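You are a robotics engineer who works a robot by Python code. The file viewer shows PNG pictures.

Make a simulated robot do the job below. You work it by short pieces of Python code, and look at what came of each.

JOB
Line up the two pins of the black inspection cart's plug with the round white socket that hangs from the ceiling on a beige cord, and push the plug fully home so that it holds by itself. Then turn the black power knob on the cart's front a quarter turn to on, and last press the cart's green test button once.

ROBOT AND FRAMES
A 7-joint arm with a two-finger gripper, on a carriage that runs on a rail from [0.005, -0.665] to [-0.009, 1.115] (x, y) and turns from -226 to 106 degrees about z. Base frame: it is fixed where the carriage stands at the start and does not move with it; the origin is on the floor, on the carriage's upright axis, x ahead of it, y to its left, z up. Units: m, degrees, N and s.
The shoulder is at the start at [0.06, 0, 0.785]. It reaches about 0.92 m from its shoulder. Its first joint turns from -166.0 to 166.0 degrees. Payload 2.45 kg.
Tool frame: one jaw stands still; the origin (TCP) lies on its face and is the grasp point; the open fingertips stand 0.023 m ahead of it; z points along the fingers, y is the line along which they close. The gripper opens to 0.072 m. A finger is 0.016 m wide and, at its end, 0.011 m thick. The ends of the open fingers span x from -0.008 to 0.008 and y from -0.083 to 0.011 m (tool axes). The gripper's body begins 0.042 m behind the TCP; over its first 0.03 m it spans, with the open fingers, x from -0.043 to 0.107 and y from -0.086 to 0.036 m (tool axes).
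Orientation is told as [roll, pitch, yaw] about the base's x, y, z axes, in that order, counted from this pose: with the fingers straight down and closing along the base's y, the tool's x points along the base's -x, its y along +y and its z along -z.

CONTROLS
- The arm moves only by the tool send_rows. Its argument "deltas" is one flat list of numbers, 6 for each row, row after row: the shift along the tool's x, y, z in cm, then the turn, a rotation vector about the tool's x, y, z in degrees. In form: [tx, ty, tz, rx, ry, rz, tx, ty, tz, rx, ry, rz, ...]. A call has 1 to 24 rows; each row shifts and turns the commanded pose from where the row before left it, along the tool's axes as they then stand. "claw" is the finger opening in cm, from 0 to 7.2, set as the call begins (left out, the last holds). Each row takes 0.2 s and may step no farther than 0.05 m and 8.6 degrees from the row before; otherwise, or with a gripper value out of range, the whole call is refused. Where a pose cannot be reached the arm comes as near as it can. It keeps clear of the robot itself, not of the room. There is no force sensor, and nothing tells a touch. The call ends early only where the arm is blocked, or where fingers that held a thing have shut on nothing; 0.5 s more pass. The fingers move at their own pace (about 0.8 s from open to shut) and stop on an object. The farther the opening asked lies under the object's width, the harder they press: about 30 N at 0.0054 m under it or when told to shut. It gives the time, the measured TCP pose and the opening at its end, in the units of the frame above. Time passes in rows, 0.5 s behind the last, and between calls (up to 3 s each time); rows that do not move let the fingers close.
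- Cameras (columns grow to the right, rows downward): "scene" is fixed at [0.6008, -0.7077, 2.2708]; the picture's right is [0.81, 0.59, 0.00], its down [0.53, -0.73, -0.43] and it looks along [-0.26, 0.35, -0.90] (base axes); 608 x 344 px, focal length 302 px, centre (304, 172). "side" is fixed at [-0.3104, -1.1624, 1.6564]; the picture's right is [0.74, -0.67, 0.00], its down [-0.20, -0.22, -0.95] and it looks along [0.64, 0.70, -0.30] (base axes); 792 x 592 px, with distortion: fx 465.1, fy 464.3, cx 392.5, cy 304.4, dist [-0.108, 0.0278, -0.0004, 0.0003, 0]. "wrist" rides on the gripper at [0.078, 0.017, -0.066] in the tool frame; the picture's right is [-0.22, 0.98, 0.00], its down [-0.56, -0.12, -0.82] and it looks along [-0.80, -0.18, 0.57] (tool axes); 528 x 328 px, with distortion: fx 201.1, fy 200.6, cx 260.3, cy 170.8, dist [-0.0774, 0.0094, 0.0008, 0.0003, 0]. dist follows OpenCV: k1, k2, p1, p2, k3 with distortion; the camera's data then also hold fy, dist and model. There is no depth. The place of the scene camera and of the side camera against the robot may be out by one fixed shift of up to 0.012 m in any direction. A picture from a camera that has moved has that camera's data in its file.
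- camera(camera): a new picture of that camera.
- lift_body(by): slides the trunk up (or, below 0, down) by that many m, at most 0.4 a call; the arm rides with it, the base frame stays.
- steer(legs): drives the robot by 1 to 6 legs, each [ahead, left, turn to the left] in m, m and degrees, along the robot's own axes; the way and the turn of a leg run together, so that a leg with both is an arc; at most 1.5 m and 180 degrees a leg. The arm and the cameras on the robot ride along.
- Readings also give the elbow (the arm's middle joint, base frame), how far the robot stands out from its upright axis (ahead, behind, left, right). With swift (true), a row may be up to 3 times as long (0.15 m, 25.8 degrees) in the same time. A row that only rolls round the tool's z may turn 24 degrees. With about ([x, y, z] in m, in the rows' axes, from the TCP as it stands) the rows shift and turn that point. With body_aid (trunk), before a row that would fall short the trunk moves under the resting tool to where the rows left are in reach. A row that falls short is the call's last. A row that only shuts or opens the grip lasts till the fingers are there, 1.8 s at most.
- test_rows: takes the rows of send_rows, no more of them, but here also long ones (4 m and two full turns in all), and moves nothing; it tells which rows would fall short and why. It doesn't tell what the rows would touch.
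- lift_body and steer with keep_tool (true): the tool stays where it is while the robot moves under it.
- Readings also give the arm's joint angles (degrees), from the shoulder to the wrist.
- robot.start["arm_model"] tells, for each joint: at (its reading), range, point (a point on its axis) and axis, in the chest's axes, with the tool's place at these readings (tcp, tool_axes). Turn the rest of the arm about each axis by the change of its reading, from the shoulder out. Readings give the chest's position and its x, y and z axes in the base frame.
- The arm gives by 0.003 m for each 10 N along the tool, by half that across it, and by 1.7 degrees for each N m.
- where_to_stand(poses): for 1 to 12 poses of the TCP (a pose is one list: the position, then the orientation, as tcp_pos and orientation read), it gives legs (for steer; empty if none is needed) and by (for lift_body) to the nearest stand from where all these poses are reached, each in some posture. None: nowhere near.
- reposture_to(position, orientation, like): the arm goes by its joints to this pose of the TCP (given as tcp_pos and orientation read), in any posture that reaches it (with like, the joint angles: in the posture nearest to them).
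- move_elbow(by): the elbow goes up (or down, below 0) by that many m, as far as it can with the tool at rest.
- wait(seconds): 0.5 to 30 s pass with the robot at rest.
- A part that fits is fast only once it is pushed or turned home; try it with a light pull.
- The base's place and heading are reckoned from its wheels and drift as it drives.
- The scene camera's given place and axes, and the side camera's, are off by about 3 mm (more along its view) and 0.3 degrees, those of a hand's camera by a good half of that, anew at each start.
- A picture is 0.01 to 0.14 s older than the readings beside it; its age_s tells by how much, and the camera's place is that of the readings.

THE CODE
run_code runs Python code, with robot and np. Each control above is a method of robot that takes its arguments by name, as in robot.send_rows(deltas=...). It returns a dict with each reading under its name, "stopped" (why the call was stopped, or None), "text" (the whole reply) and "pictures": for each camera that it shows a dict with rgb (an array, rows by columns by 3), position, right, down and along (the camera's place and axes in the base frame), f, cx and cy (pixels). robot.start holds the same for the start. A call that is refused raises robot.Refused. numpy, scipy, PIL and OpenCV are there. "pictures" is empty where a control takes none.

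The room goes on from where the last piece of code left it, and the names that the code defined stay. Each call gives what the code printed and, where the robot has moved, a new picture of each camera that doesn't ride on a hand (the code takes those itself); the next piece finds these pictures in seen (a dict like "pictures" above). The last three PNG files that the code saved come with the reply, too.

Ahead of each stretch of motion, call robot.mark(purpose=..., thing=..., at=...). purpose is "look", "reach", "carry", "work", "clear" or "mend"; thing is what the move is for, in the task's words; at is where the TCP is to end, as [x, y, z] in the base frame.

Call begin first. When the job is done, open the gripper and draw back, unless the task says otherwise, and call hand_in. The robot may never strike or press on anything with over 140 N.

Request:
begin()

```text
The code runs in /workdir/runs/start0.
t: 0.0
tcp_pos: [0.1038, -0.4048, 0.9983]
orientation: [0.1, 0.0, 0.0]
gripper_width: 0.0722
joint angles: [71.7, 6.2, -13.6, 91.2, -29.1, 99.6, -116.1]
elbow: [0.0753, -0.0774, 1.1857]
trunk travel left (down, up): [-0.268, 0.322]
robot x, y, heading: [-0.0004, 0.0002, 0.3]
stands out: [0.219, 0.228, 1.326, 0.876]
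chest position: [0.0004, -0.0005, 0.7847]
chest axes: [[1.0, 0.0, 0.0], [0.0, 1.0, 0.0], [0.0, 0.0, 1.0]]
at 0 s; pictures: scene, side
```

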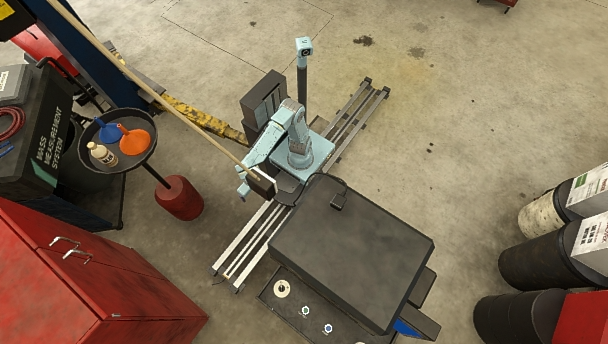

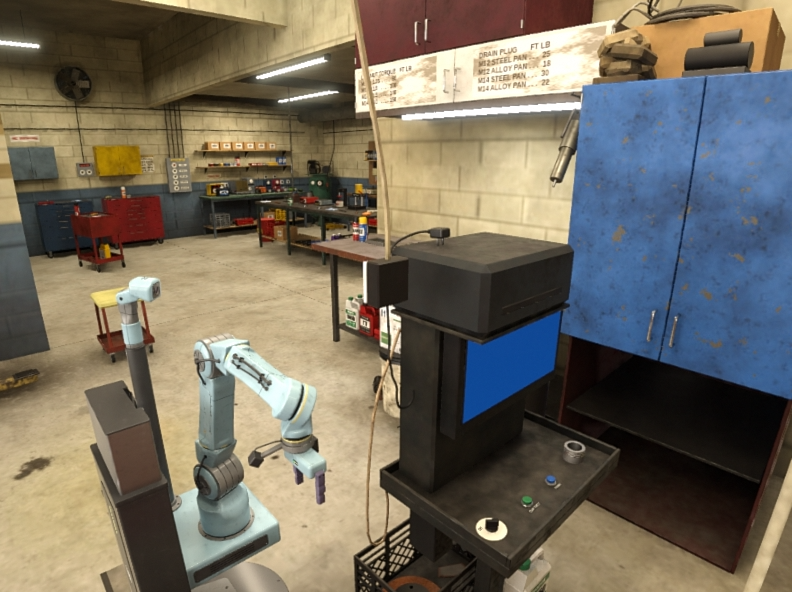

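```python
from PIL import Image
import cv2, json
s=robot.start
for k,v in s.items():
    if k!='pictures': print(k, v)
for k,p in s['pictures'].items():
    print(k,{a:b for a,b in p.items() if a!='rgb'})
def crop(p,box,sc,name):
    im=Image.fromarray(p['rgb'] if isinstance(p,dict) else p).crop(box)
    im=im.resize((im.width*sc,im.height*sc),Image.BICUBIC); im.save(name)
crop(s['pictures']['scene'],(220,130,460,344),5,'a.png')
crop(s['pictures']['side'],(330,190,510,350),6,'b.png')
w=robot.camera(camera='wrist')
print(w['text'])
crop(w['pictures']['wrist'],(0,0,528,328),2,'c.png')
```

```text
stopped None
text t: 0.0
tcp_pos: [0.1038, -0.4048, 0.9983]
orientation: [0.1, 0.0, 0.0]
gripper_width: 0.0722
joint angles: [71.7, 6.2, -13.6, 91.2, -29.1, 99.6, -116.1]
elbow: [0.0753, -0.0774, 1.1857]
trunk travel left (down, up): [-0.268, 0.322]
robot x, y, heading: [-0.0004, 0.0002, 0.3]
stands out: [0.219, 0.228, 1.326, 0.876]
chest position: [0.0004, -0.0005, 0.7847]
chest axes: [[1.0, 0.0, 0.0], [0.0, 1.0, 0.0], [0.0, 0.0, 1.0]]
t 0.0
tcp_pos [0.1038, -0.4048, 0.9983]
orientation [0.1, 0.0, 0.0]
gripper_width 0.0722
joint angles [71.7, 6.2, -13.6, 91.2, -29.1, 99.6, -116.1]
elbow [0.0753, -0.0774, 1.1857]
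trunk travel left (down, up) [-0.268, 0.322]
robot x, y, heading [-0.0004, 0.0002, 0.3]
stands out [0.219, 0.228, 1.326, 0.876]
chest position [0.0004, -0.0005, 0.7847]
chest axes [[1.0, 0.0, 0.0], [0.0, 1.0, 0.0], [0.0, 0.0, 1.0]]
arm_model {'at': [71.75, 6.21, -13.62, 91.18, -29.13, 99.56, -116.07], 'range': [[-164.0, 164.0], [-84.0, 118.0], [-147.0, 147.0], [2.0, 147.0], [-164.0, 164.0], [-164.0, 164.0], [-172.0, 172.0]], 'point': [[0.06, 0.0, -0.1684], [0.06, 0.0, 0.0], [0.0641, -0.0125, 0.121], [0.0768, -0.0796, 0.3995], [0.0863, -0.1869, 0.4244], [0.1035, -0.4049, 0.3967], [0.1035, -0.4049, 0.3267]], 'axis': [[0.0, 0.0, -1.0], [0.9497, 0.3132, 0.0], [0.0339, -0.1027, 0.9941], [0.9963, 0.0821, -0.0255], [0.0783, -0.989, -0.1256], [0.7778, -0.3806, -0.5002], [0.0, 0.0, -1.0]], 'slides': [False, False, False, False, False, False, False], 'tcp': [0.1035, -0.4049, 0.2151], 'tool_axes': [[-1.0, 0.0, 0.0], [0.0, 1.0, 0.0], [0.0, 0.0, -1.0]]}
scene {'position': array([ 0.6008, -0.7077,  2.2708]), 'right': array([0.8066, 0.5911, 0.    ]), 'down': array([ 0.5327, -0.7269, -0.4334]), 'along': array([-0.2562,  0.3496, -0.9012]), 'f': 302.2, 'cx': 304.0, 'cy': 172.0, 'age_s': 0.077}
wrist {'position': array([ 0.0262, -0.3877,  1.0639]), 'right': array([0.2181, 0.9759, 0.002 ]), 'down': array([ 0.5594, -0.1267,  0.8192]), 'along': array([ 0.7997, -0.1776, -0.5736]), 'f': 201.1, 'cx': 260.3, 'cy': 170.8, 'fy': 200.6, 'dist': array([-0.0774,  0.0094,  0.0008,  0.0003,  0.    ]), 'model': 'radial', 'age_s': 0.086}
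side {'position': array([-0.3104, -1.1624,  1.6564]), 'right': array([ 0.7389, -0.6738,  0.    ]), 'down': array([-0.2026, -0.2222, -0.9537]), 'along': array([ 0.6427,  0.7047, -0.3007]), 'f': 465.1, 'cx': 392.5, 'cy': 304.4, 'fy': 464.3, 'dist': array([-0.108 ,  0.0278, -0.0004,  0.0003,  0.    ]), 'model': 'radial', 'age_s': 0.082}
taken
at 0 s; pictures: a.png, b.png, c.png
```

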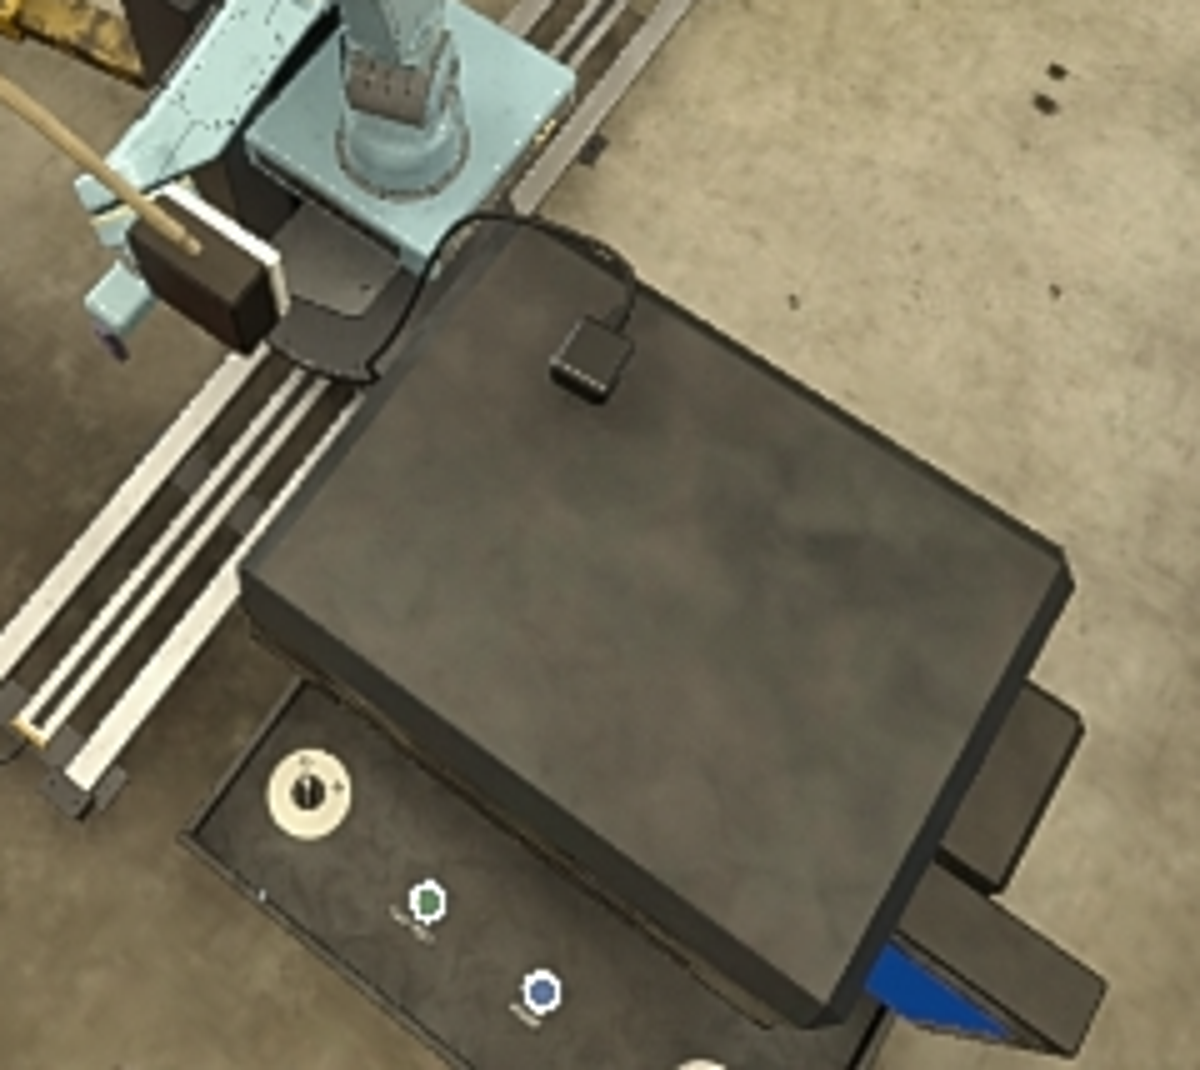

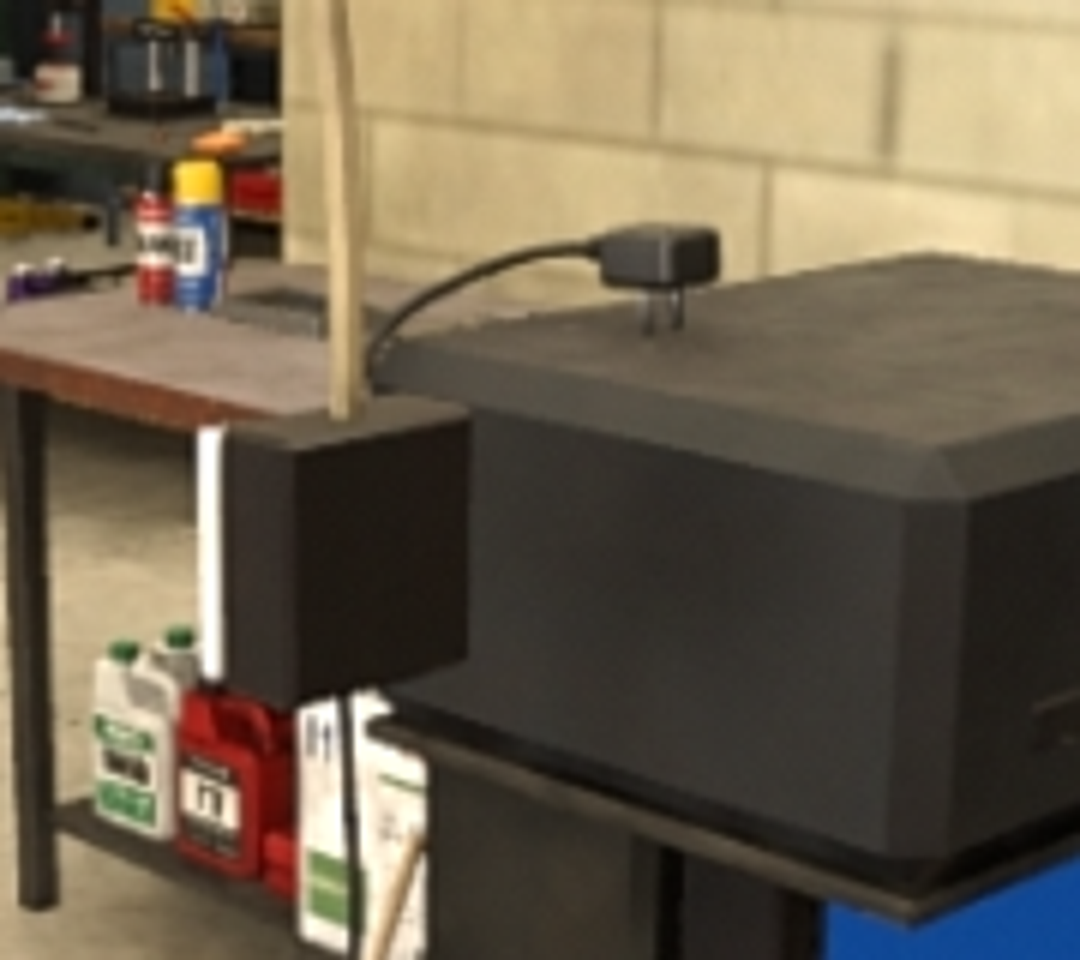

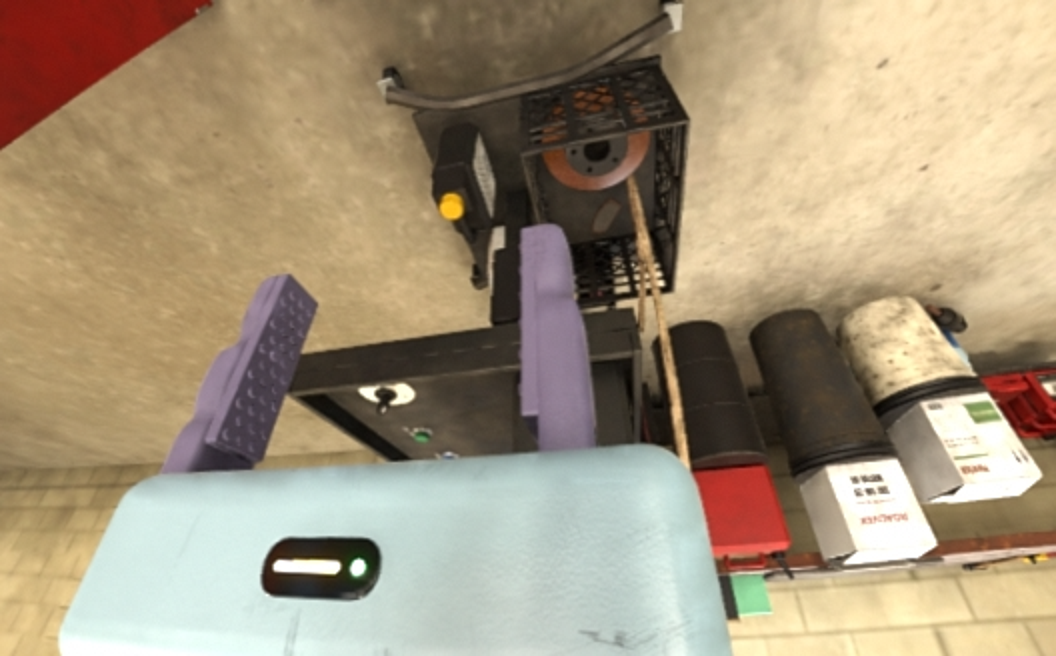

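```python
from scipy.spatial.transform import Rotation as Rot
def avg(cam,n=8):
    ps=[robot.camera(camera=cam)['pictures'][cam] for i in range(n)]
    p=dict(ps[-1]); p['rgb']=np.clip(np.mean([q['rgb'].astype(float) for q in ps],0)+.5,0,255).astype(np.uint8)
    return p
def Kd(p):
    return np.array([[p['f'],0,p['cx']],[0,p.get('fy',p['f']),p['cy']],[0,0,1.]]), np.array(p.get('dist',np.zeros(5)),float)
def CR(p):
    M=np.array([p['right'],p['down'],p['along']],float).T
    u,_,vt=np.linalg.svd(M); return u@vt
def ray(p,uv):
    K,d=Kd(p)
    x=cv2.undistortPointsIter(np.array([[uv]],float),K,d,None,None,(3,100,1e-10))[0,0]
    r=CR(p)@np.array([x[0],x[1],1]); return np.array(p['position'],float), r/np.linalg.norm(r)
def proj(p,X):
    K,d=Kd(p); X=np.atleast_2d(np.array(X,float))
    Xc=(X-np.array(p['position']))@CR(p)
    return cv2.projectPoints(Xc,np.zeros(3),np.zeros(3),K,d)[0][:,0]
def tri(*obs):
    A=np.zeros((3,3));b=np.zeros(3);rs=[]
    for p,uv in obs:
        o,r=ray(p,uv);M=np.eye(3)-np.outer(r,r);A+=M;b+=M@o;rs.append((o,M))
    X=np.linalg.solve(A,b)
    return X.round(4),[round(float(np.linalg.norm(M@(X-o))),4) for o,M in rs]
def onplane(p,uv,val,ax=2):
    o,r=ray(p,uv); return (o+r*(val-o[ax])/r[ax]).round(4)
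S0=avg('scene');D0=avg('side')
def cropg(p,box,sc,name,g=1.0):
    a=p['rgb'] if isinstance(p,dict) else p
    a=(255*(a/255.)**g).astype(np.uint8)
    im=Image.fromarray(a).crop(box)
    im=im.resize((im.width*sc,im.height*sc),Image.LANCZOS); im.save(name)
cropg(S0,(315,175,365,225),20,'a.png',0.6)
cropg(D0,(415,215,465,255),20,'b.png',0.6)
cropg(S0,(235,155,295,210),18,'c.png',0.6)
print(robot.camera(camera='side')['text'])
```

```text
taken
at 0 s; pictures: a.png, b.png, c.png
```

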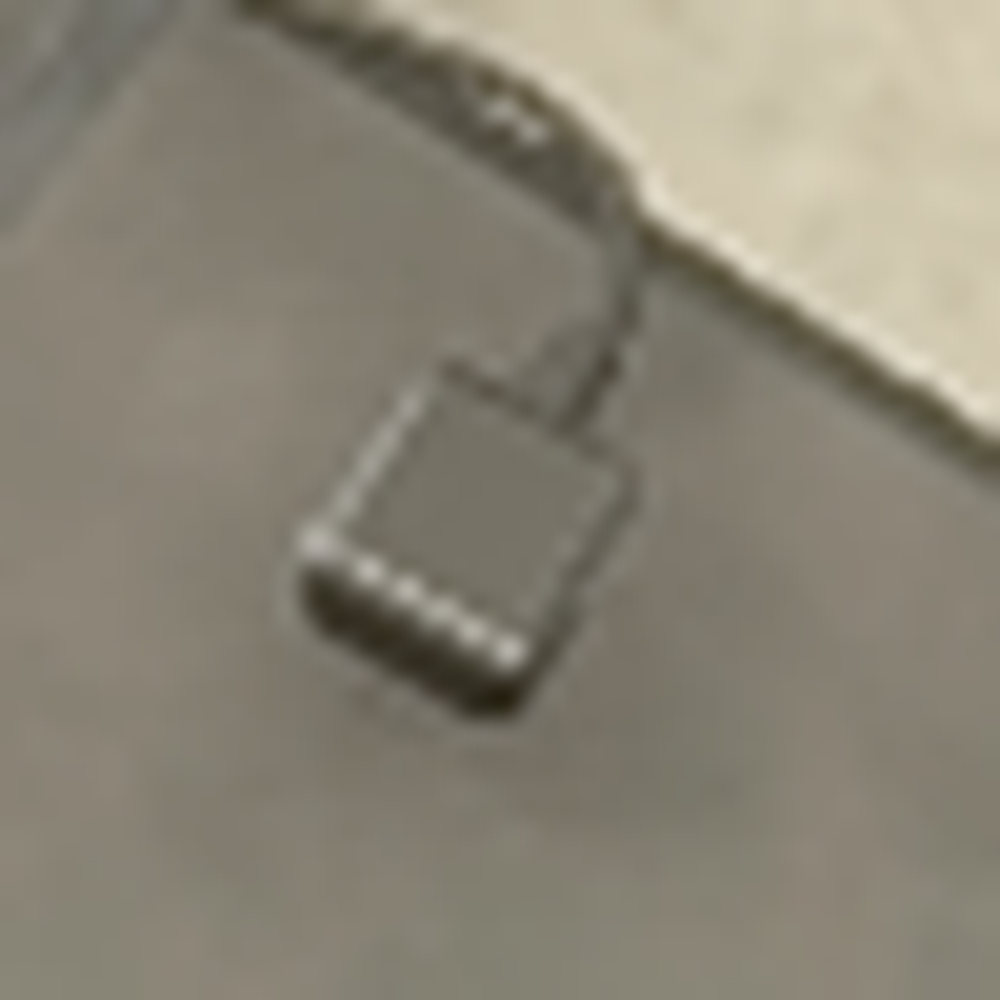

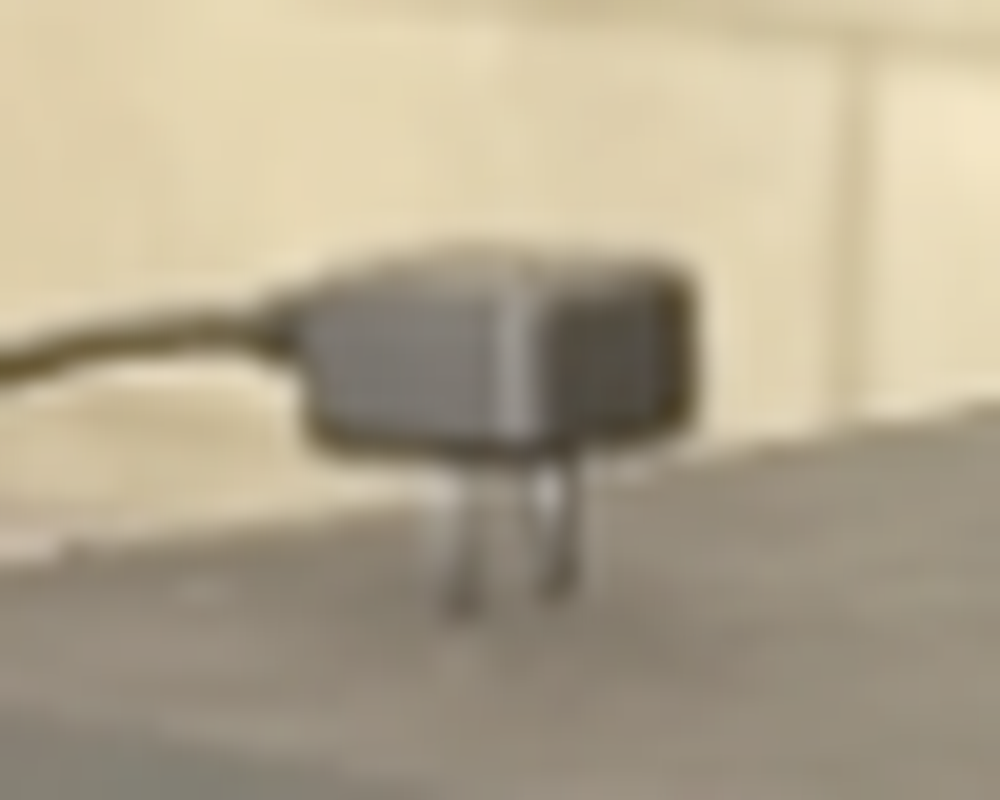

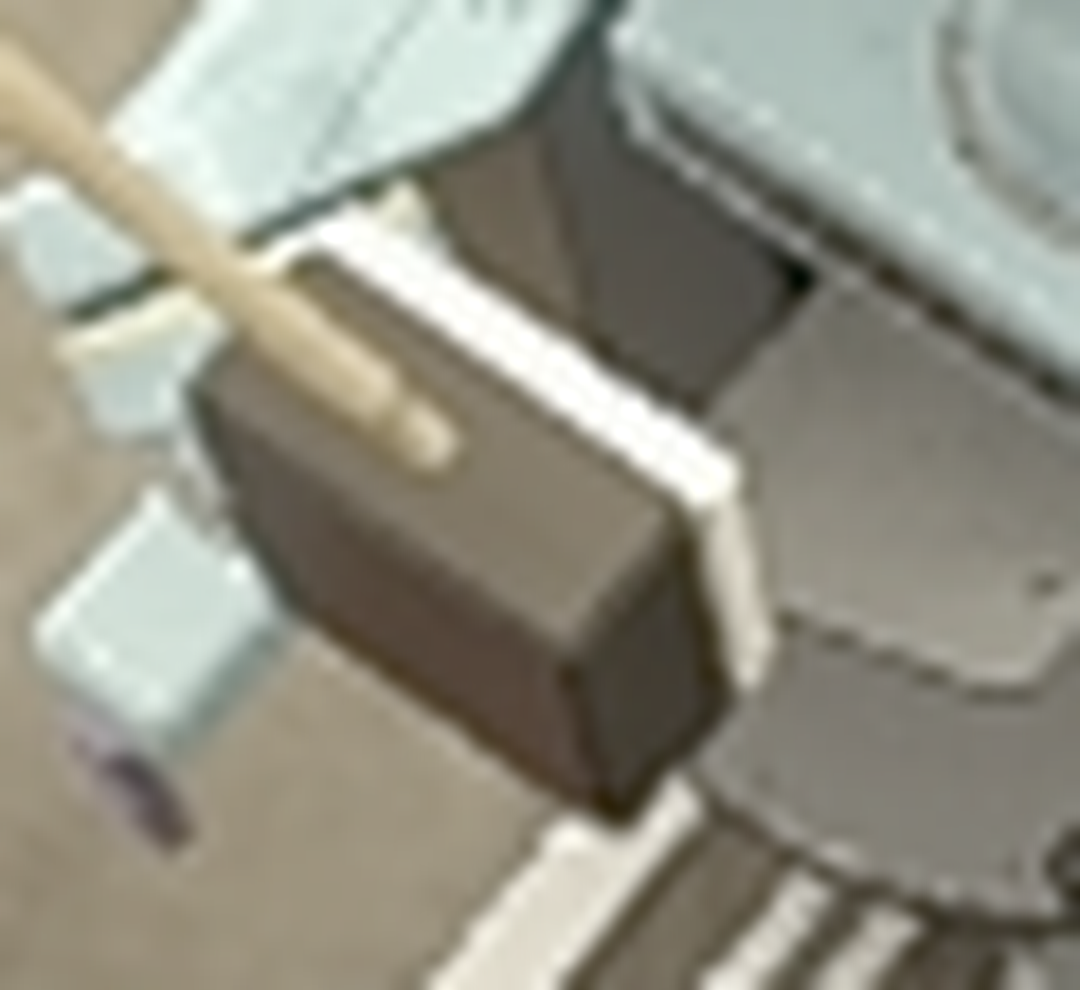

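```python
cropg(D0,(355,250,415,312),16,'a.png',0.6)
cropg(D0,(465,465,575,550),10,'b.png',0.7)
cropg(S0,(265,272,345,344),14,'c.png',0.8)
def px(box,sc,u,v): return (box[0]+u/sc-.5, box[1]+v/sc-.5)
print('plug top', tri((S0,px((315,175),20,478,510)),(D0,px((415,215),20,505,272))))
print('cord', tri((S0,px((235,155),18,432,445)),(D0,px((330,190),6,345,418))))
print('knob', tri((S0,px((220,130),5,308,792)),(D0,(491,524))))
print('green', tri((S0,px((220,130),5,428,901)),(D0,(527,499))))
print('blue', tri((S0,px((220,130),5,542,992)),(D0,(551,479))))
print('cart corner', tri((S0,px((220,130),5,258,575)),(D0,px((330,190),6,938,450))))
print('cart corner2', tri((S0,px((220,130),5,828,1003)),(D0,(568,244))))
print('cart corner3', tri((S0,px((220,130),5,1058,565)),(D0,px((330,190),6,930,254))))
```

```text
plug top (array([ 0.5089, -0.4247,  1.5009]), [0.0034, 0.0034])
cord (array([ 0.2812, -0.4952,  1.4688]), [0.0019, 0.0019])
knob (array([ 0.4495, -0.6748,  0.8304]), [0.0025, 0.0025])
green (array([ 0.5887, -0.6842,  0.829 ]), [0.0038, 0.0038])
blue (array([ 0.7085, -0.6841,  0.8261]), [0.0042, 0.0042])
cart corner (array([ 0.428 , -0.6212,  1.4574]), [0.0038, 0.0038])
cart corner2 (array([ 0.7744, -0.618 ,  1.4575]), [0.0028, 0.0028])
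cart corner3 (array([ 0.7702, -0.3628,  1.4586]), [0.0027, 0.0027])
at 0 s; pictures: a.png, b.png, c.png
```

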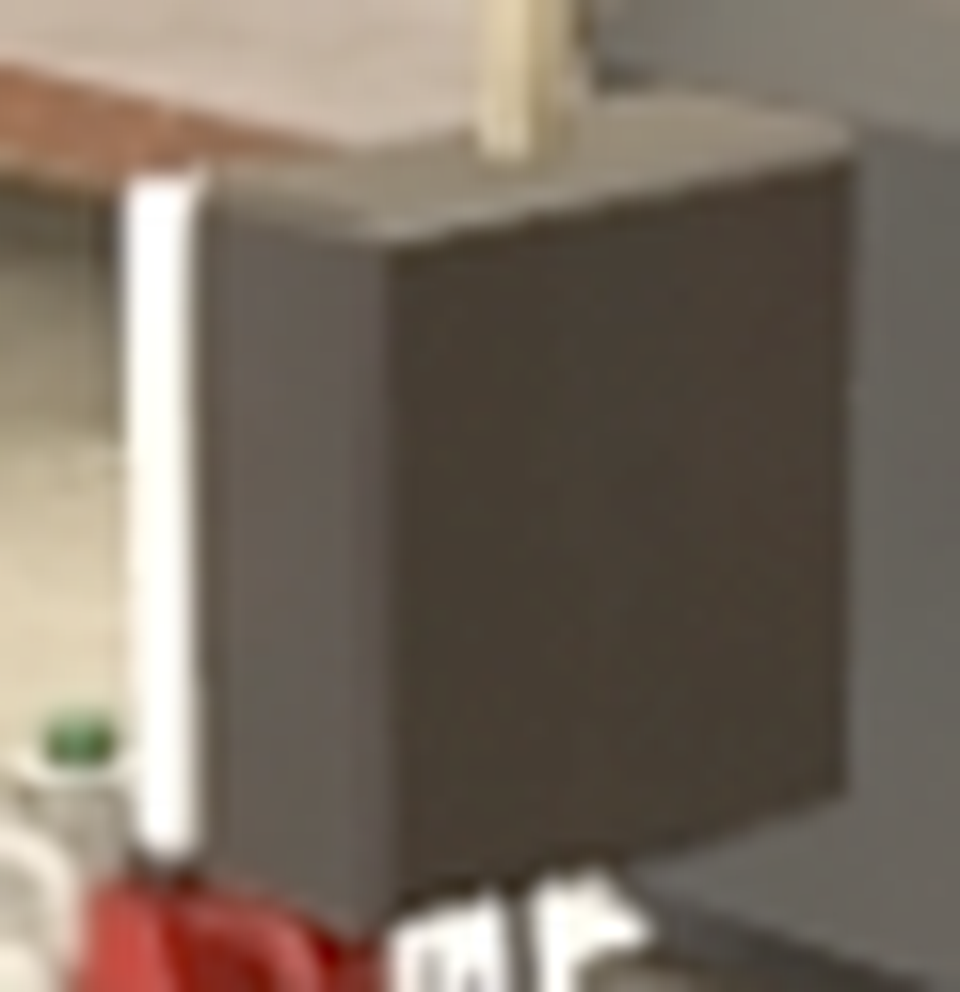

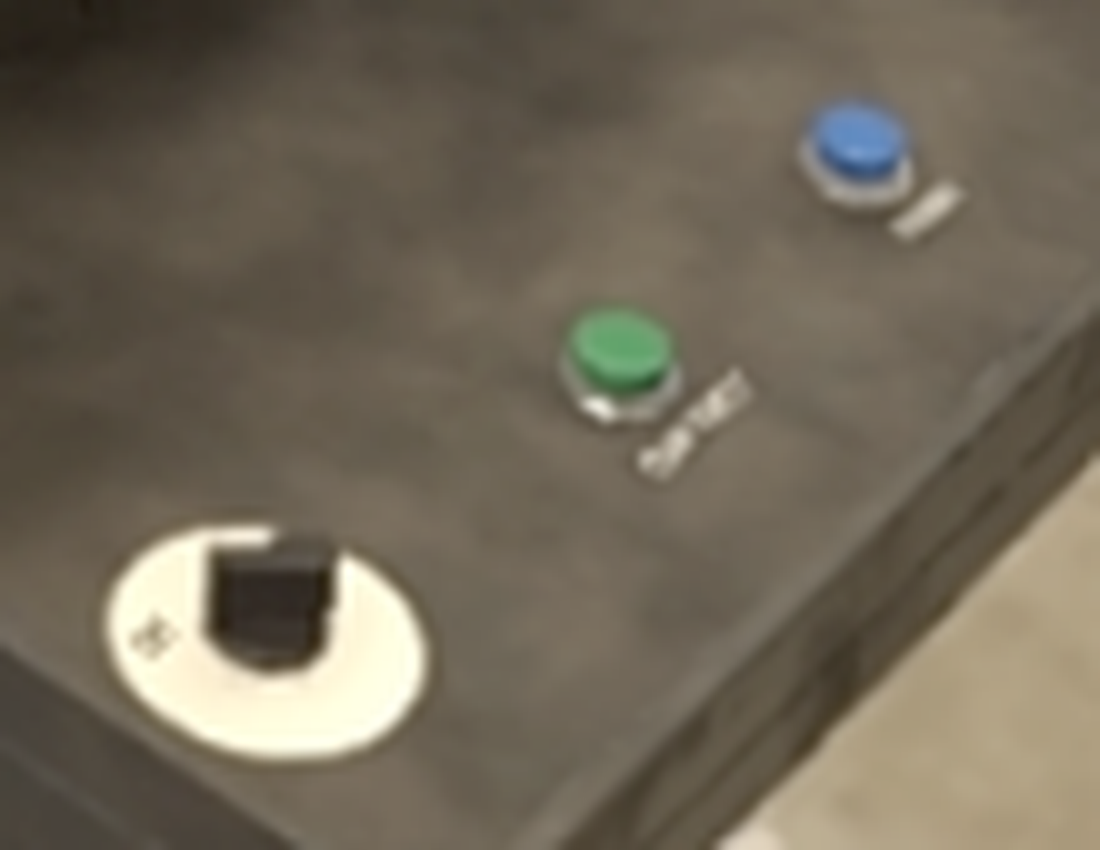

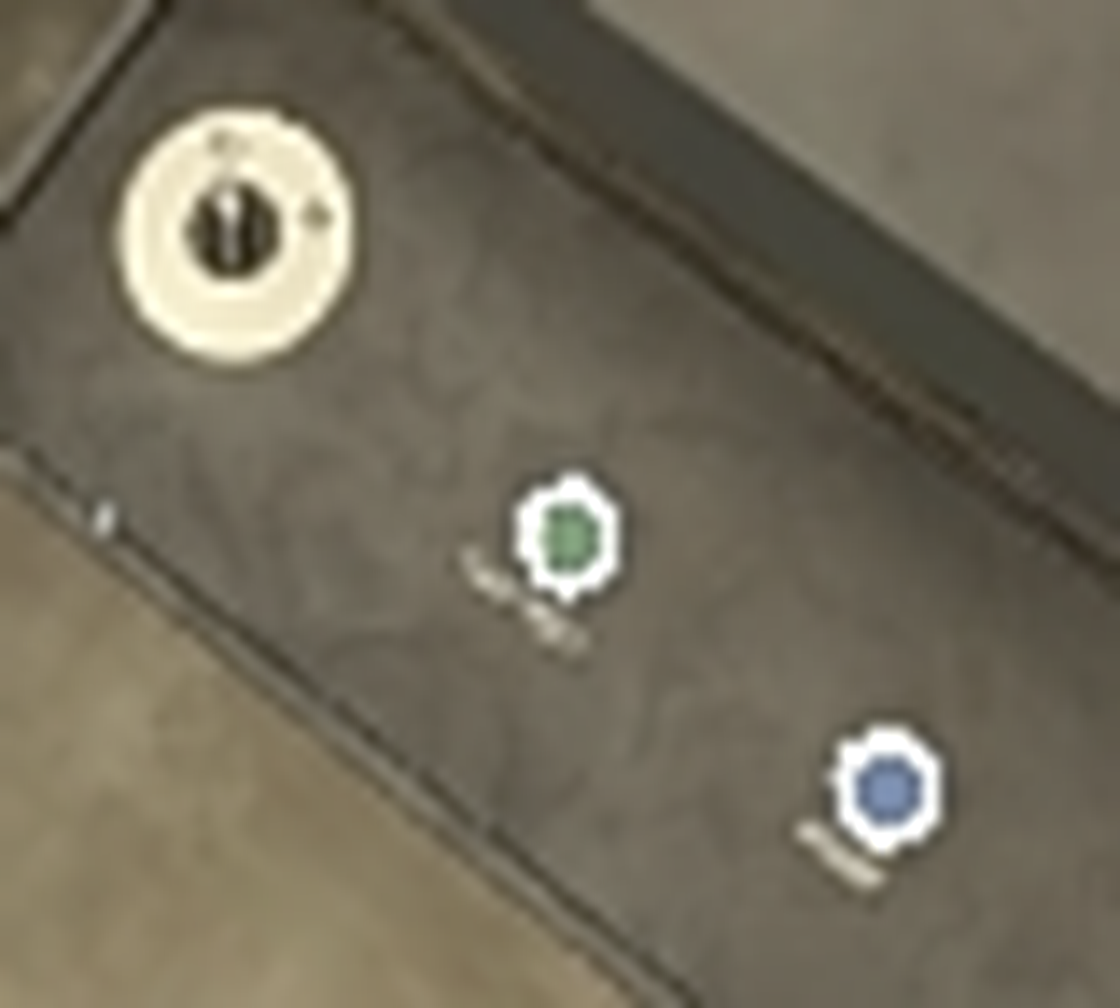

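```python
sb=(235,155);db=(355,250)
print('box top -x-y',tri((S0,px(sb,18,190,385)),(D0,px(db,16,385,252))))
print('box top +x-y',tri((S0,px(sb,18,565,658)),(D0,px(db,16,858,148))))
print('box bot +x-y',tri((S0,px(sb,18,620,825)),(D0,px(db,16,848,795))))
print('box bot -x-y',tri((S0,px(sb,18,280,600)),(D0,px(db,16,385,935))))
for uv in [(190,385),(565,658),(690,510),(310,245),(742,465),(350,205)]:
    print(uv,onplane(S0,px(sb,18,*uv),1.468))
for uv in [(298,548),(525,675),(642,475),(440,358)]:
    print('plug',uv,onplane(S0,px((315,175),20,*uv),1.499))
for uv in [(460,618),(558,600)]:
    print('pin',onplane(D0,px((415,215),20,*uv),-0.4247,1))
for uv in [(520,275),(520,462)]:
    print('edge',onplane(D0,px((415,215),20,*uv),-0.4247-.018,1))
# fingers in the fixed cameras
print(proj(D0,[[0.1038,-0.4048+.005,0.9983-.023],[0.1038,-0.4048-.078,0.9983-.023]]))
print(proj(S0,[[0.1038,-0.4048+.005,0.9983-.023],[0.1038,-0.4048-.078,0.9983-.023]]))
cropg(D0,(235,400,345,520),9,'a.png',0.7)
cropg(D0,(340,200,660,592),3,'b.png',0.6)
cropg(D0,(60,260,360,592),3,'c.png',0.7)
```

```text
box top -x-y (array([ 0.2432, -0.5112,  1.4661]), [0.004, 0.004])
box top +x-y (array([ 0.3219, -0.5114,  1.4667]), [0.0027, 0.0027])
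box bot +x-y (array([ 0.3209, -0.5102,  1.383 ]), [0.0039, 0.0039])
box bot -x-y (array([ 0.2441, -0.5112,  1.3808]), [0.0024, 0.0024])
(190, 385) [ 0.2408 -0.5086  1.468 ]
(565, 658) [ 0.3204 -0.5095  1.468 ]
(690, 510) [ 0.3203 -0.4778  1.468 ]
(310, 245) [ 0.2399 -0.4776  1.468 ]
(742, 465) [ 0.3221 -0.4666  1.468 ]
(350, 205) [ 0.2405 -0.4681  1.468 ]
plug (298, 548) [ 0.4899 -0.4401  1.499 ]
plug (525, 675) [ 0.5245 -0.437   1.499 ]
plug (642, 475) [ 0.5217 -0.4037  1.499 ]
plug (440, 358) [ 0.4901 -0.4057  1.499 ]
pin [ 0.5074 -0.4247  1.4584]
pin [ 0.5249 -0.4247  1.4585]
edge [ 0.4962 -0.4427  1.5024]
edge [ 0.4971 -0.4427  1.4805]
[[298.64829265 483.03504134]
 [319.8285974  502.48306668]]
[[256.83647881 187.71299833]
 [245.04509704 201.32000133]]
at 0 s; pictures: a.png, b.png, c.png
```

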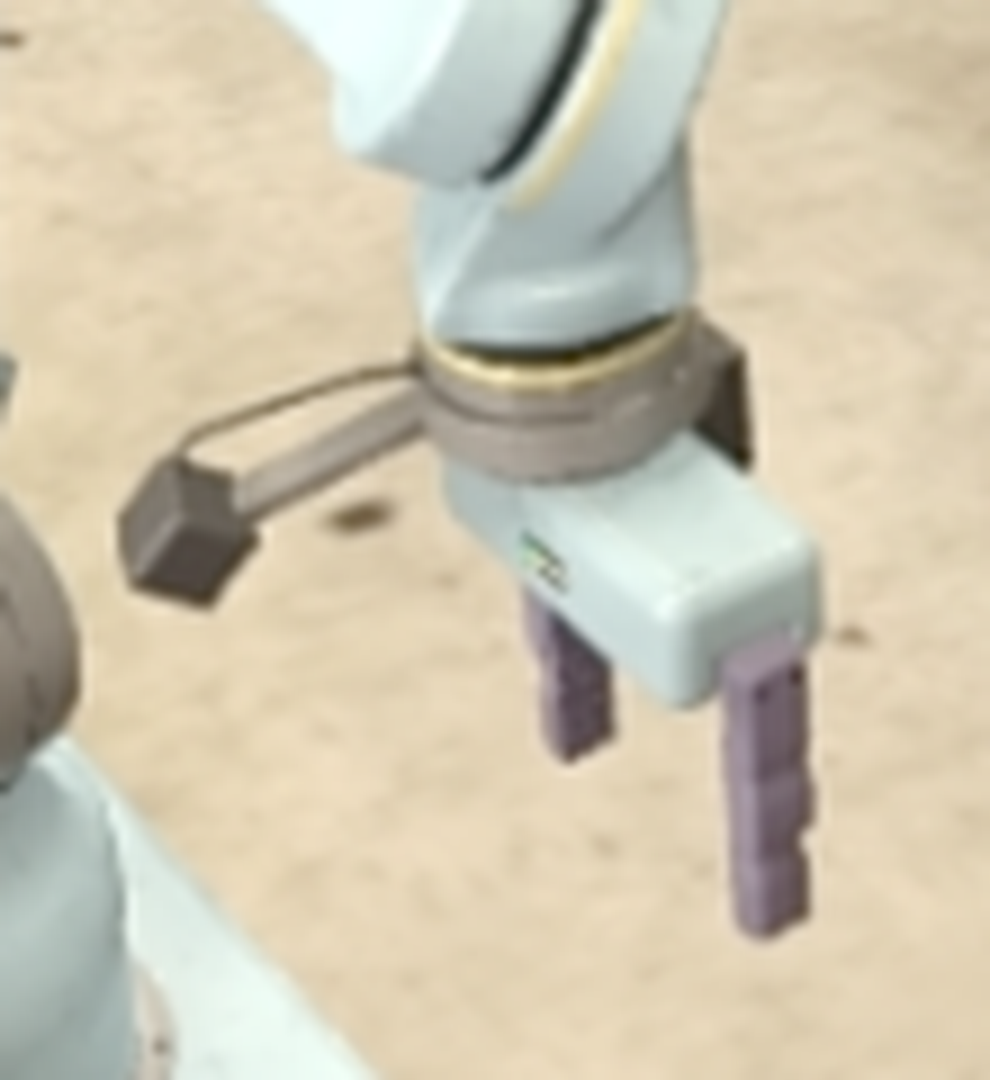

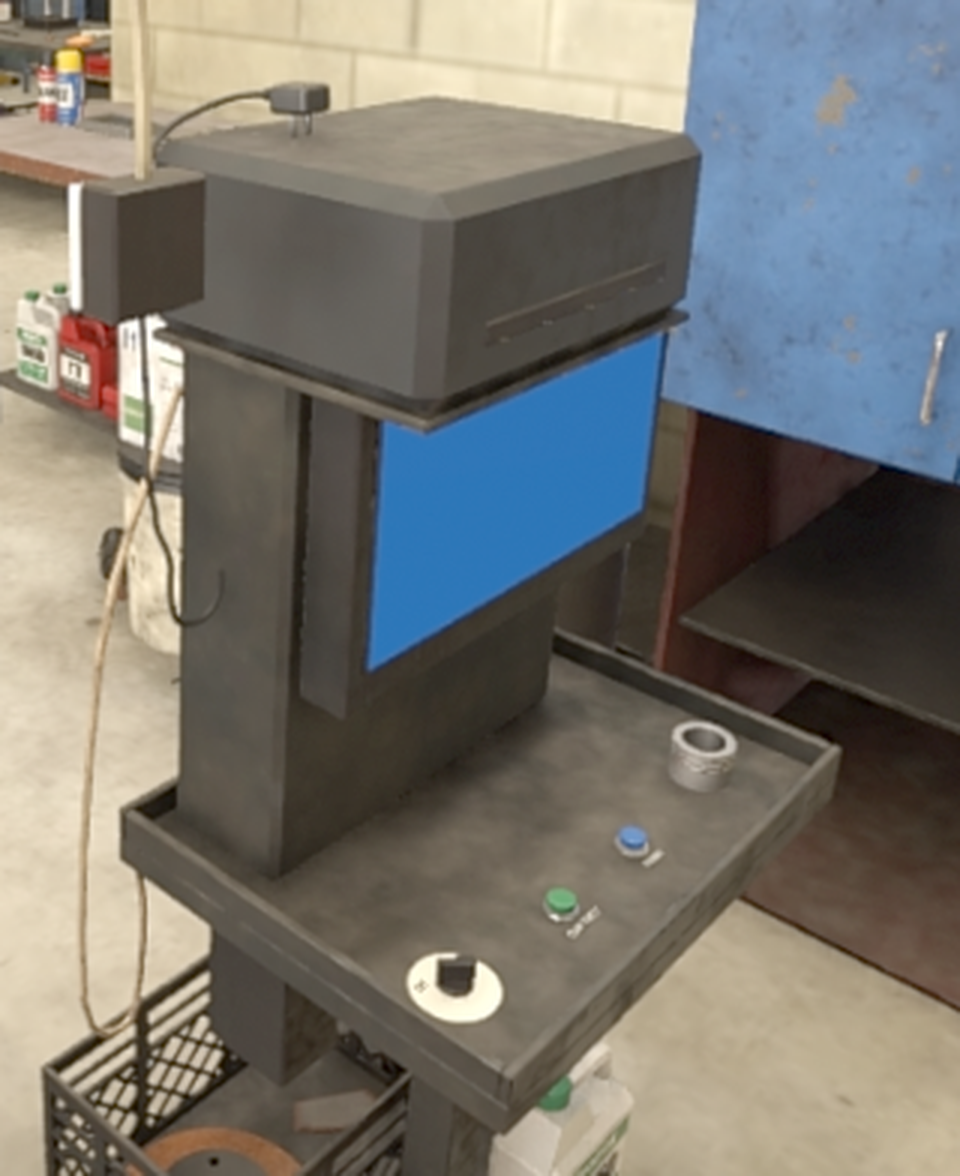

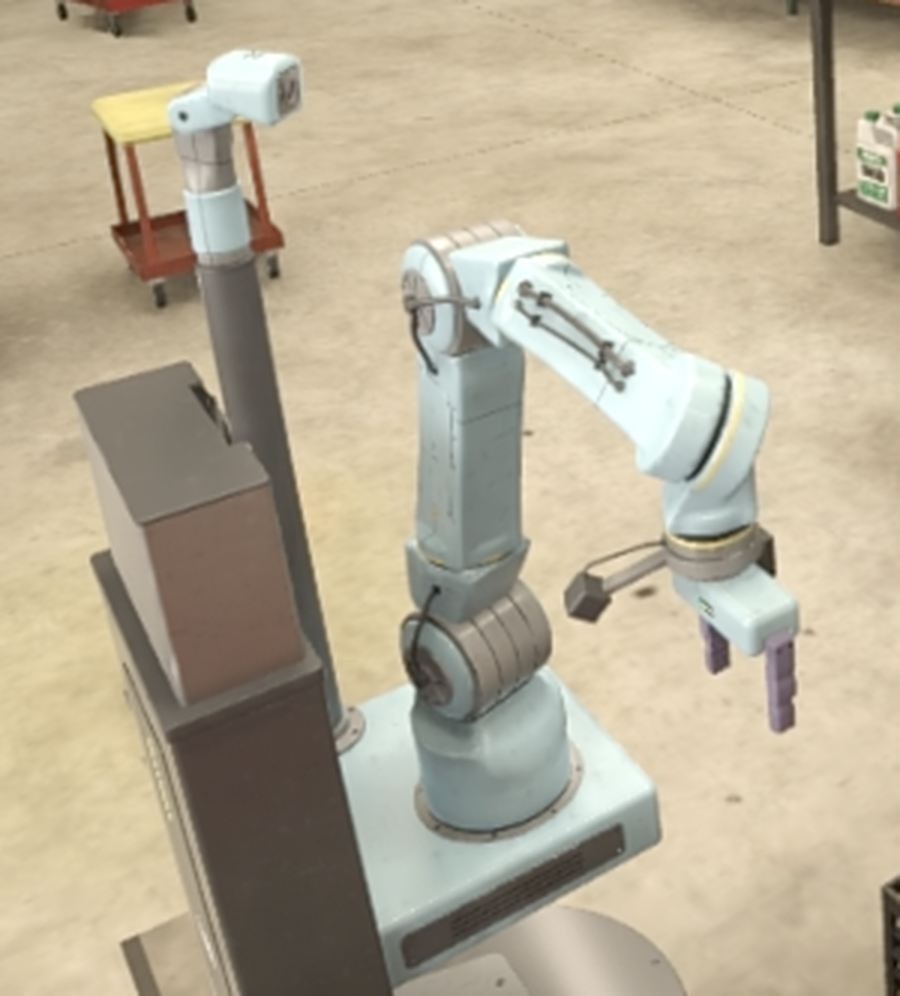

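```python
from scipy.optimize import least_squares
AM=robot.start['arm_model']
q0=np.array(AM['at']);PT=np.array(AM['point']);AX=np.array(AM['axis']);AX/=np.linalg.norm(AX,axis=1)[:,None];RG=np.array(AM['range'])
R0=np.diag([-1.,1,-1])
def fk(q,chest):
    R=np.eye(3);t=np.zeros(3);pts=[]
    for i in range(7):
        pts.append(R@PT[i]+t)
        Ri=Rot.from_rotvec(AX[i]*np.radians(q[i]-q0[i])).as_matrix()
        t=t+R@(PT[i]-Ri@PT[i]);R=R@Ri
    return R@np.array(AM['tcp'])+t+chest,R@R0,np.array(pts)+chest
def o2R(o): return Rot.from_euler('xyz',o,degrees=True).as_matrix()@R0
def R2o(R): return Rot.from_matrix(R@R0.T).as_euler('xyz',degrees=True)
def Rx(a): return Rot.from_euler('x',a,degrees=True).as_matrix()
def Ry(a): return Rot.from_euler('y',a,degrees=True).as_matrix()
def Rz(a): return Rot.from_euler('z',a,degrees=True).as_matrix()
def ik(p,R,qs,chest,w=2e-5):
    def f(q):
        a,b,_=fk(q,chest)
        return np.r_[a-p,0.2*Rot.from_matrix(b@R.T).as_rotvec(),w*(q-qs)]
    r=least_squares(f,np.clip(qs,RG[:,0]+.01,RG[:,1]-.01),bounds=(RG[:,0],RG[:,1]))
    return r.x,np.linalg.norm(r.fun[:6])
np.set_printoptions(suppress=True,precision=4,linewidth=160)
from scipy.spatial.transform import Slerp
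def simpath(poses,q,chest,n=8):
    p,R,_=fk(q,chest)
    for (p2,R2) in poses:
        sl=Slerp([0,1],Rot.from_matrix([R,R2]));em=0
        for s_ in np.linspace(0,1,n+1)[1:]:
            q,e=ik(p+(np.array(p2)-p)*s_,sl(s_).as_matrix(),q,chest);em=max(e,em)
        pts=fk(q,chest)[2]
        print(np.round(p2,3),q.round(0),'err',round(em,4),'elbow',pts[3].round(2),'wrist',pts[5].round(2))
        p,R=np.array(p2),R2
    return q
Rg0=Rz(90)@R0
for cy,th in [(-0.2,30),(-0.12,40),(0,52)]:
    print(cy,th)
    ch=np.array([0,cy,1.10])
    simpath([([0.2,-0.40,1.40],Rx(-50)@Rz(-30)@Rg0),([0.27,-0.36,1.46],Rx(-85)@Rg0),([0.40,-0.36,1.57],Rx(-55)@Rg0),([0.48,-0.39,1.55],Rx(-th)@Rg0),([0.489,-0.415,1.503],Rx(-th)@Rg0),([0.40,-0.36,1.56],Rx(-55)@Rg0),([0.263,-0.38,1.42],Rx(-90-th)@Rg0),([0.263,-0.442,1.419],Rx(-90-th)@Rg0)],q0.copy(),ch)
```

```text
-0.2 30
[ 0.2 -0.4  1.4] [  56.  -32.   14.  119.  -52.   71. -113.] err 0.0 elbow [-0.04 -0.04  1.46] wrist [ 0.2  -0.26  1.52]
[ 0.27 -0.36  1.46] [  68.  -35.   37.  121.  -81.   63. -109.] err 0.0 elbow [0.   0.   1.45] wrist [ 0.27 -0.18  1.48]
[ 0.4  -0.36  1.57] [ 118.  -15.   89.   62.  -68.  110. -160.] err 0.0 elbow [ 0.14 -0.12  1.49] wrist [ 0.4  -0.21  1.67]
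[ 0.48 -0.39  1.55] [ 164.  -21.  124.   42.  -53.  127. -172.] err 0.0302 elbow [ 0.23 -0.18  1.47] wrist [ 0.46 -0.28  1.68]
[ 0.489 -0.415  1.503] [ 164.  -24.  116.   47.  -42.  120. -172.] err 0.028 elbow [ 0.25 -0.18  1.46] wrist [ 0.48 -0.31  1.65]
[ 0.4  -0.36  1.56] [ 127.   -5.  119.   65.  -92.  121. -154.] err 0.0065 elbow [ 0.12 -0.18  1.5 ] wrist [ 0.4  -0.21  1.66]
[ 0.263 -0.38   1.42 ] [ 146.   15.  147.  138. -164.  138. -111.] err 0.0526 elbow [ 0.01 -0.26  1.5 ] wrist [ 0.29 -0.23  1.35]
[ 0.263 -0.442  1.419] [ 159.   16.  147.  138. -164.  123.  -99.] err 0.0496 elbow [-0.01 -0.25  1.5 ] wrist [ 0.28 -0.28  1.35]
-0.12 40
[ 0.2 -0.4  1.4] [  57.  -24.    7.  115.  -51.   61. -114.] err 0.0 elbow [-0.01 -0.01  1.49] wrist [ 0.2  -0.26  1.52]
[ 0.27 -0.36  1.46] [  69.  -27.   31.  120.  -90.   55. -100.] err 0.0 elbow [0.02 0.03 1.48] wrist [ 0.27 -0.18  1.48]
[ 0.4  -0.36  1.57] [  55.    7.   49.   59. -103.  121. -157.] err 0.0 elbow [ 0.13 -0.17  1.5 ] wrist [ 0.4  -0.21  1.67]
[ 0.48 -0.39  1.55] [  23.   23.    7.   32.  -90.  130. -172.] err 0.0136 elbow [ 0.24 -0.19  1.46] wrist [ 0.47 -0.27  1.68]
[ 0.489 -0.415  1.503] [  28.   23.   12.   39.  -86.  124. -165.] err 0.011 elbow [ 0.24 -0.2   1.46] wrist [ 0.49 -0.3   1.64]
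[ 0.4  -0.36  1.56] [  27.    4.   14.   63.  -91.  113. -154.] err 0.0 elbow [ 0.13 -0.14  1.5 ] wrist [ 0.4  -0.21  1.66]
[ 0.263 -0.38   1.42 ] [ 114.  -27.   63.  143. -164.   94.  -43.] err 0.0001 elbow [0.16 0.02 1.47] wrist [ 0.26 -0.24  1.3 ]
[ 0.263 -0.442  1.419] [ 144.  -43.   71.  138. -164.   75.  -10.] err 0.0048 elbow [0.3  0.01 1.4 ] wrist [ 0.27 -0.3   1.3 ]
0 52
[ 0.2 -0.4  1.4] [  59.  -10.   -2.  105.  -46.   51. -119.] err 0.0 elbow [0.04 0.03 1.51] wrist [ 0.2  -0.26  1.52]
[ 0.27 -0.36  1.46] [  64.  -13.   19.  114. -104.   50.  -91.] err 0.0 elbow [0.05 0.06 1.5 ] wrist [ 0.27 -0.18  1.48]
[ 0.4  -0.36  1.57] [  46.   15.   23.   47.  -87.  106. -162.] err 0.0 elbow [ 0.17 -0.09  1.48] wrist [ 0.4  -0.21  1.67]
[ 0.48 -0.39  1.55] [  33.   31.   12.   22.  -90.  113. -172.] err 0.0091 elbow [ 0.27 -0.13  1.43] wrist [ 0.47 -0.24  1.65]
[ 0.489 -0.415  1.503] [  38.   31.   16.   32.  -87.  106. -162.] err 0.0069 elbow [ 0.26 -0.14  1.43] wrist [ 0.49 -0.27  1.61]
[ 0.4  -0.36  1.56] [  44.   13.   18.   51.  -83.  102. -159.] err 0.0 elbow [ 0.16 -0.08  1.49] wrist [ 0.4  -0.21  1.66]
[ 0.263 -0.38   1.42 ] [ 164.  -48.   82.  131. -164.   86.   -6.] err 0.0144 elbow [0.36 0.05 1.38] wrist [ 0.28 -0.26  1.28]
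[ 0.263 -0.442  1.419] [ 164.  -37.   87.  125. -164.   81.  -16.] err 0.0517 elbow [0.3  0.03 1.43] wrist [ 0.28 -0.27  1.31]
at 0 s; pictures: none, as the robot has not moved
```

```python
def rod(a,ang):
    K=np.array([[0,-a[2],a[1]],[a[2],0,-a[0]],[-a[1],a[0],0]]);return np.eye(3)+np.sin(ang)*K+(1-np.cos(ang))*K@K
def fkJ(q,chest):
    R=np.eye(3);t=np.zeros(3);pts=[];axs=[]
    for i in range(7):
        pts.append(R@PT[i]+t);axs.append(R@AX[i])
        Ri=rod(AX[i],np.radians(q[i]-q0[i]))
        t=t+R@(PT[i]-Ri@PT[i]);R=R@Ri
    p=R@np.array(AM['tcp'])+t;pts=np.array(pts);axs=np.array(axs)
    J=np.vstack([np.cross(axs,p-pts).T,axs.T])
    return p+chest,R@R0,pts+chest,J
def fk(q,chest): return fkJ(q,chest)[:3]
def ikf(p,R,q,chest,j3=None,lim=False,it=40):
    q=np.array(q,float)
    if j3 is not None:q[2]=j3
    for k in range(it):
        a,b,_,J=fkJ(q,chest)
        e=np.r_[p-a,0.2*Rot.from_matrix(R@b.T).as_rotvec()];J[3:]*=.2
        if np.linalg.norm(e)<1e-5:break
        if j3 is not None:J[:,2]=0
        dq=np.degrees(J.T@np.linalg.solve(J@J.T+1e-5*np.eye(6),e))
        q+=dq*min(1,15/np.abs(dq).max())
        if lim:q=np.clip(q,RG[:,0],RG[:,1])
    return q,np.linalg.norm(e)
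wrap=lambda a:(a+180)%360-180
for cy in [0,-0.1,-0.2,-0.3]:
  for th in [25,35,45,55]:
    ch=np.array([0,cy,1.105])
    for j3 in [-40,0,40]:
        out=[]
        for qs in ([20,20,0,40,-80,120,-170],[20,20,0,40,0,-120,-80]):
            q,e=ikf(np.array([0.489,-0.415,1.503]),Rx(-th)@Rg0,qs,ch,j3)
            out.append(str(wrap(q).round(0)) if e<1e-3 else 'x')
        print(cy,th,*out)
```

```text
0 25 x x
0 25 x x
0 25 x x
0 35 x x
0 35 x x
0 35 x x
0 45 x x
0 45 x x
0 45 x x
0 55 [  16.   30.  -40.   40.  -44.   88. -162.] [  16.   30.  -40.   40. -172.  -88.   70.]
0 55 [  32.   27.    0.   40.  -74.   95. -156.] x
0 55 [  48.   30.   40.   40. -105.  107. -156.] x
-0.1 25 x x
-0.1 25 x x
-0.1 25 x x
-0.1 35 [ 14.  31. -40.  29. -49. 126. 179.] x
-0.1 35 [  26.   28.    0.   29.  -79.  130. -176.] x
-0.1 35 [  39.   31.   40.   29. -113.  140. -177.] x
-0.1 45 [   4.   24.  -40.   45.  -52.  104. -164.] [   4.   24.  -40.   45. -166. -104.   82.]
-0.1 45 [  24.   22.    0.   45.  -77.  111. -159.] x
-0.1 45 [  43.   24.   40.   45. -104.  123. -159.] x
-0.1 55 [  -2.   20.  -40.   56.  -59.   91. -150.] [ -2.  20. -40.  56. 175. -91.  84.]
-0.1 55 [  21.   18.    0.   56.  -81.  100. -146.] x
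-0.1 55 [  45.   20.   40.   56. -104.  112. -147.] x
-0.2 25 [  2.  26. -40.  34. -59. 142. 176.] x
-0.2 25 [  18.   24.    0.   34.  -85.  147. -179.] x
-0.2 25 [  33.   26.   40.   34. -119.  161.  177.] x
-0.2 35 [  -6.   22.  -40.   45.  -59.  123. -168.] x
-0.2 35 [  14.   19.    0.   45.  -81.  129. -163.] x
-0.2 35 [  35.   22.   40.   45. -108.  141. -164.] x
-0.2 45 [ -13.   18.  -40.   55.  -65.  110. -155.] [ -13.   18.  -40.   55. -173. -110.   96.]
-0.2 45 [  11.   16.    0.   55.  -84.  118. -152.] x
-0.2 45 [  36.   18.   40.   55. -106.  130. -153.] x
-0.2 55 [ -19.   16.  -40.   63.  -73.  102. -144.] [ -19.   16.  -40.   63.  170. -102.   99.]
-0.2 55 [   9.   13.    0.   63.  -90.  111. -142.] x
-0.2 55 [  36.   16.   40.   63. -108.  122. -144.] x
-0.3 25 [ -15.   21.  -40.   43.  -68.  144. -174.] x
-0.3 25 [   5.   19.    0.   43.  -90.  151. -170.] x
-0.3 25 [  25.   21.   40.   43. -123.  169. -178.] x
-0.3 35 [ -22.   19.  -40.   50.  -70.  131. -162.] x
-0.3 35 [   1.   16.    0.   50.  -91.  140. -159.] x
-0.3 35 [  25.   19.   40.   50. -117.  154. -164.] x
-0.3 45 [ -27.   16.  -40.   57.  -76.  123. -152.] [ -27.   16.  -40.   57. -172. -123.  113.]
-0.3 45 [  -2.   14.    0.   57.  -95.  132. -151.] x
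-0.3 45 [  24.   16.   40.   57. -118.  146. -155.] x
-0.3 55 [ -32.   15.  -40.   64.  -84.  116. -143.] [ -32.   15.  -40.   64.  174. -116.  115.]
-0.3 55 [  -4.   12.    0.   64. -101.  127. -144.] x
-0.3 55 [  23.   15.   40.   64. -121.  140. -149.] x
at 0 s; pictures: none, as the robot has not moved
```

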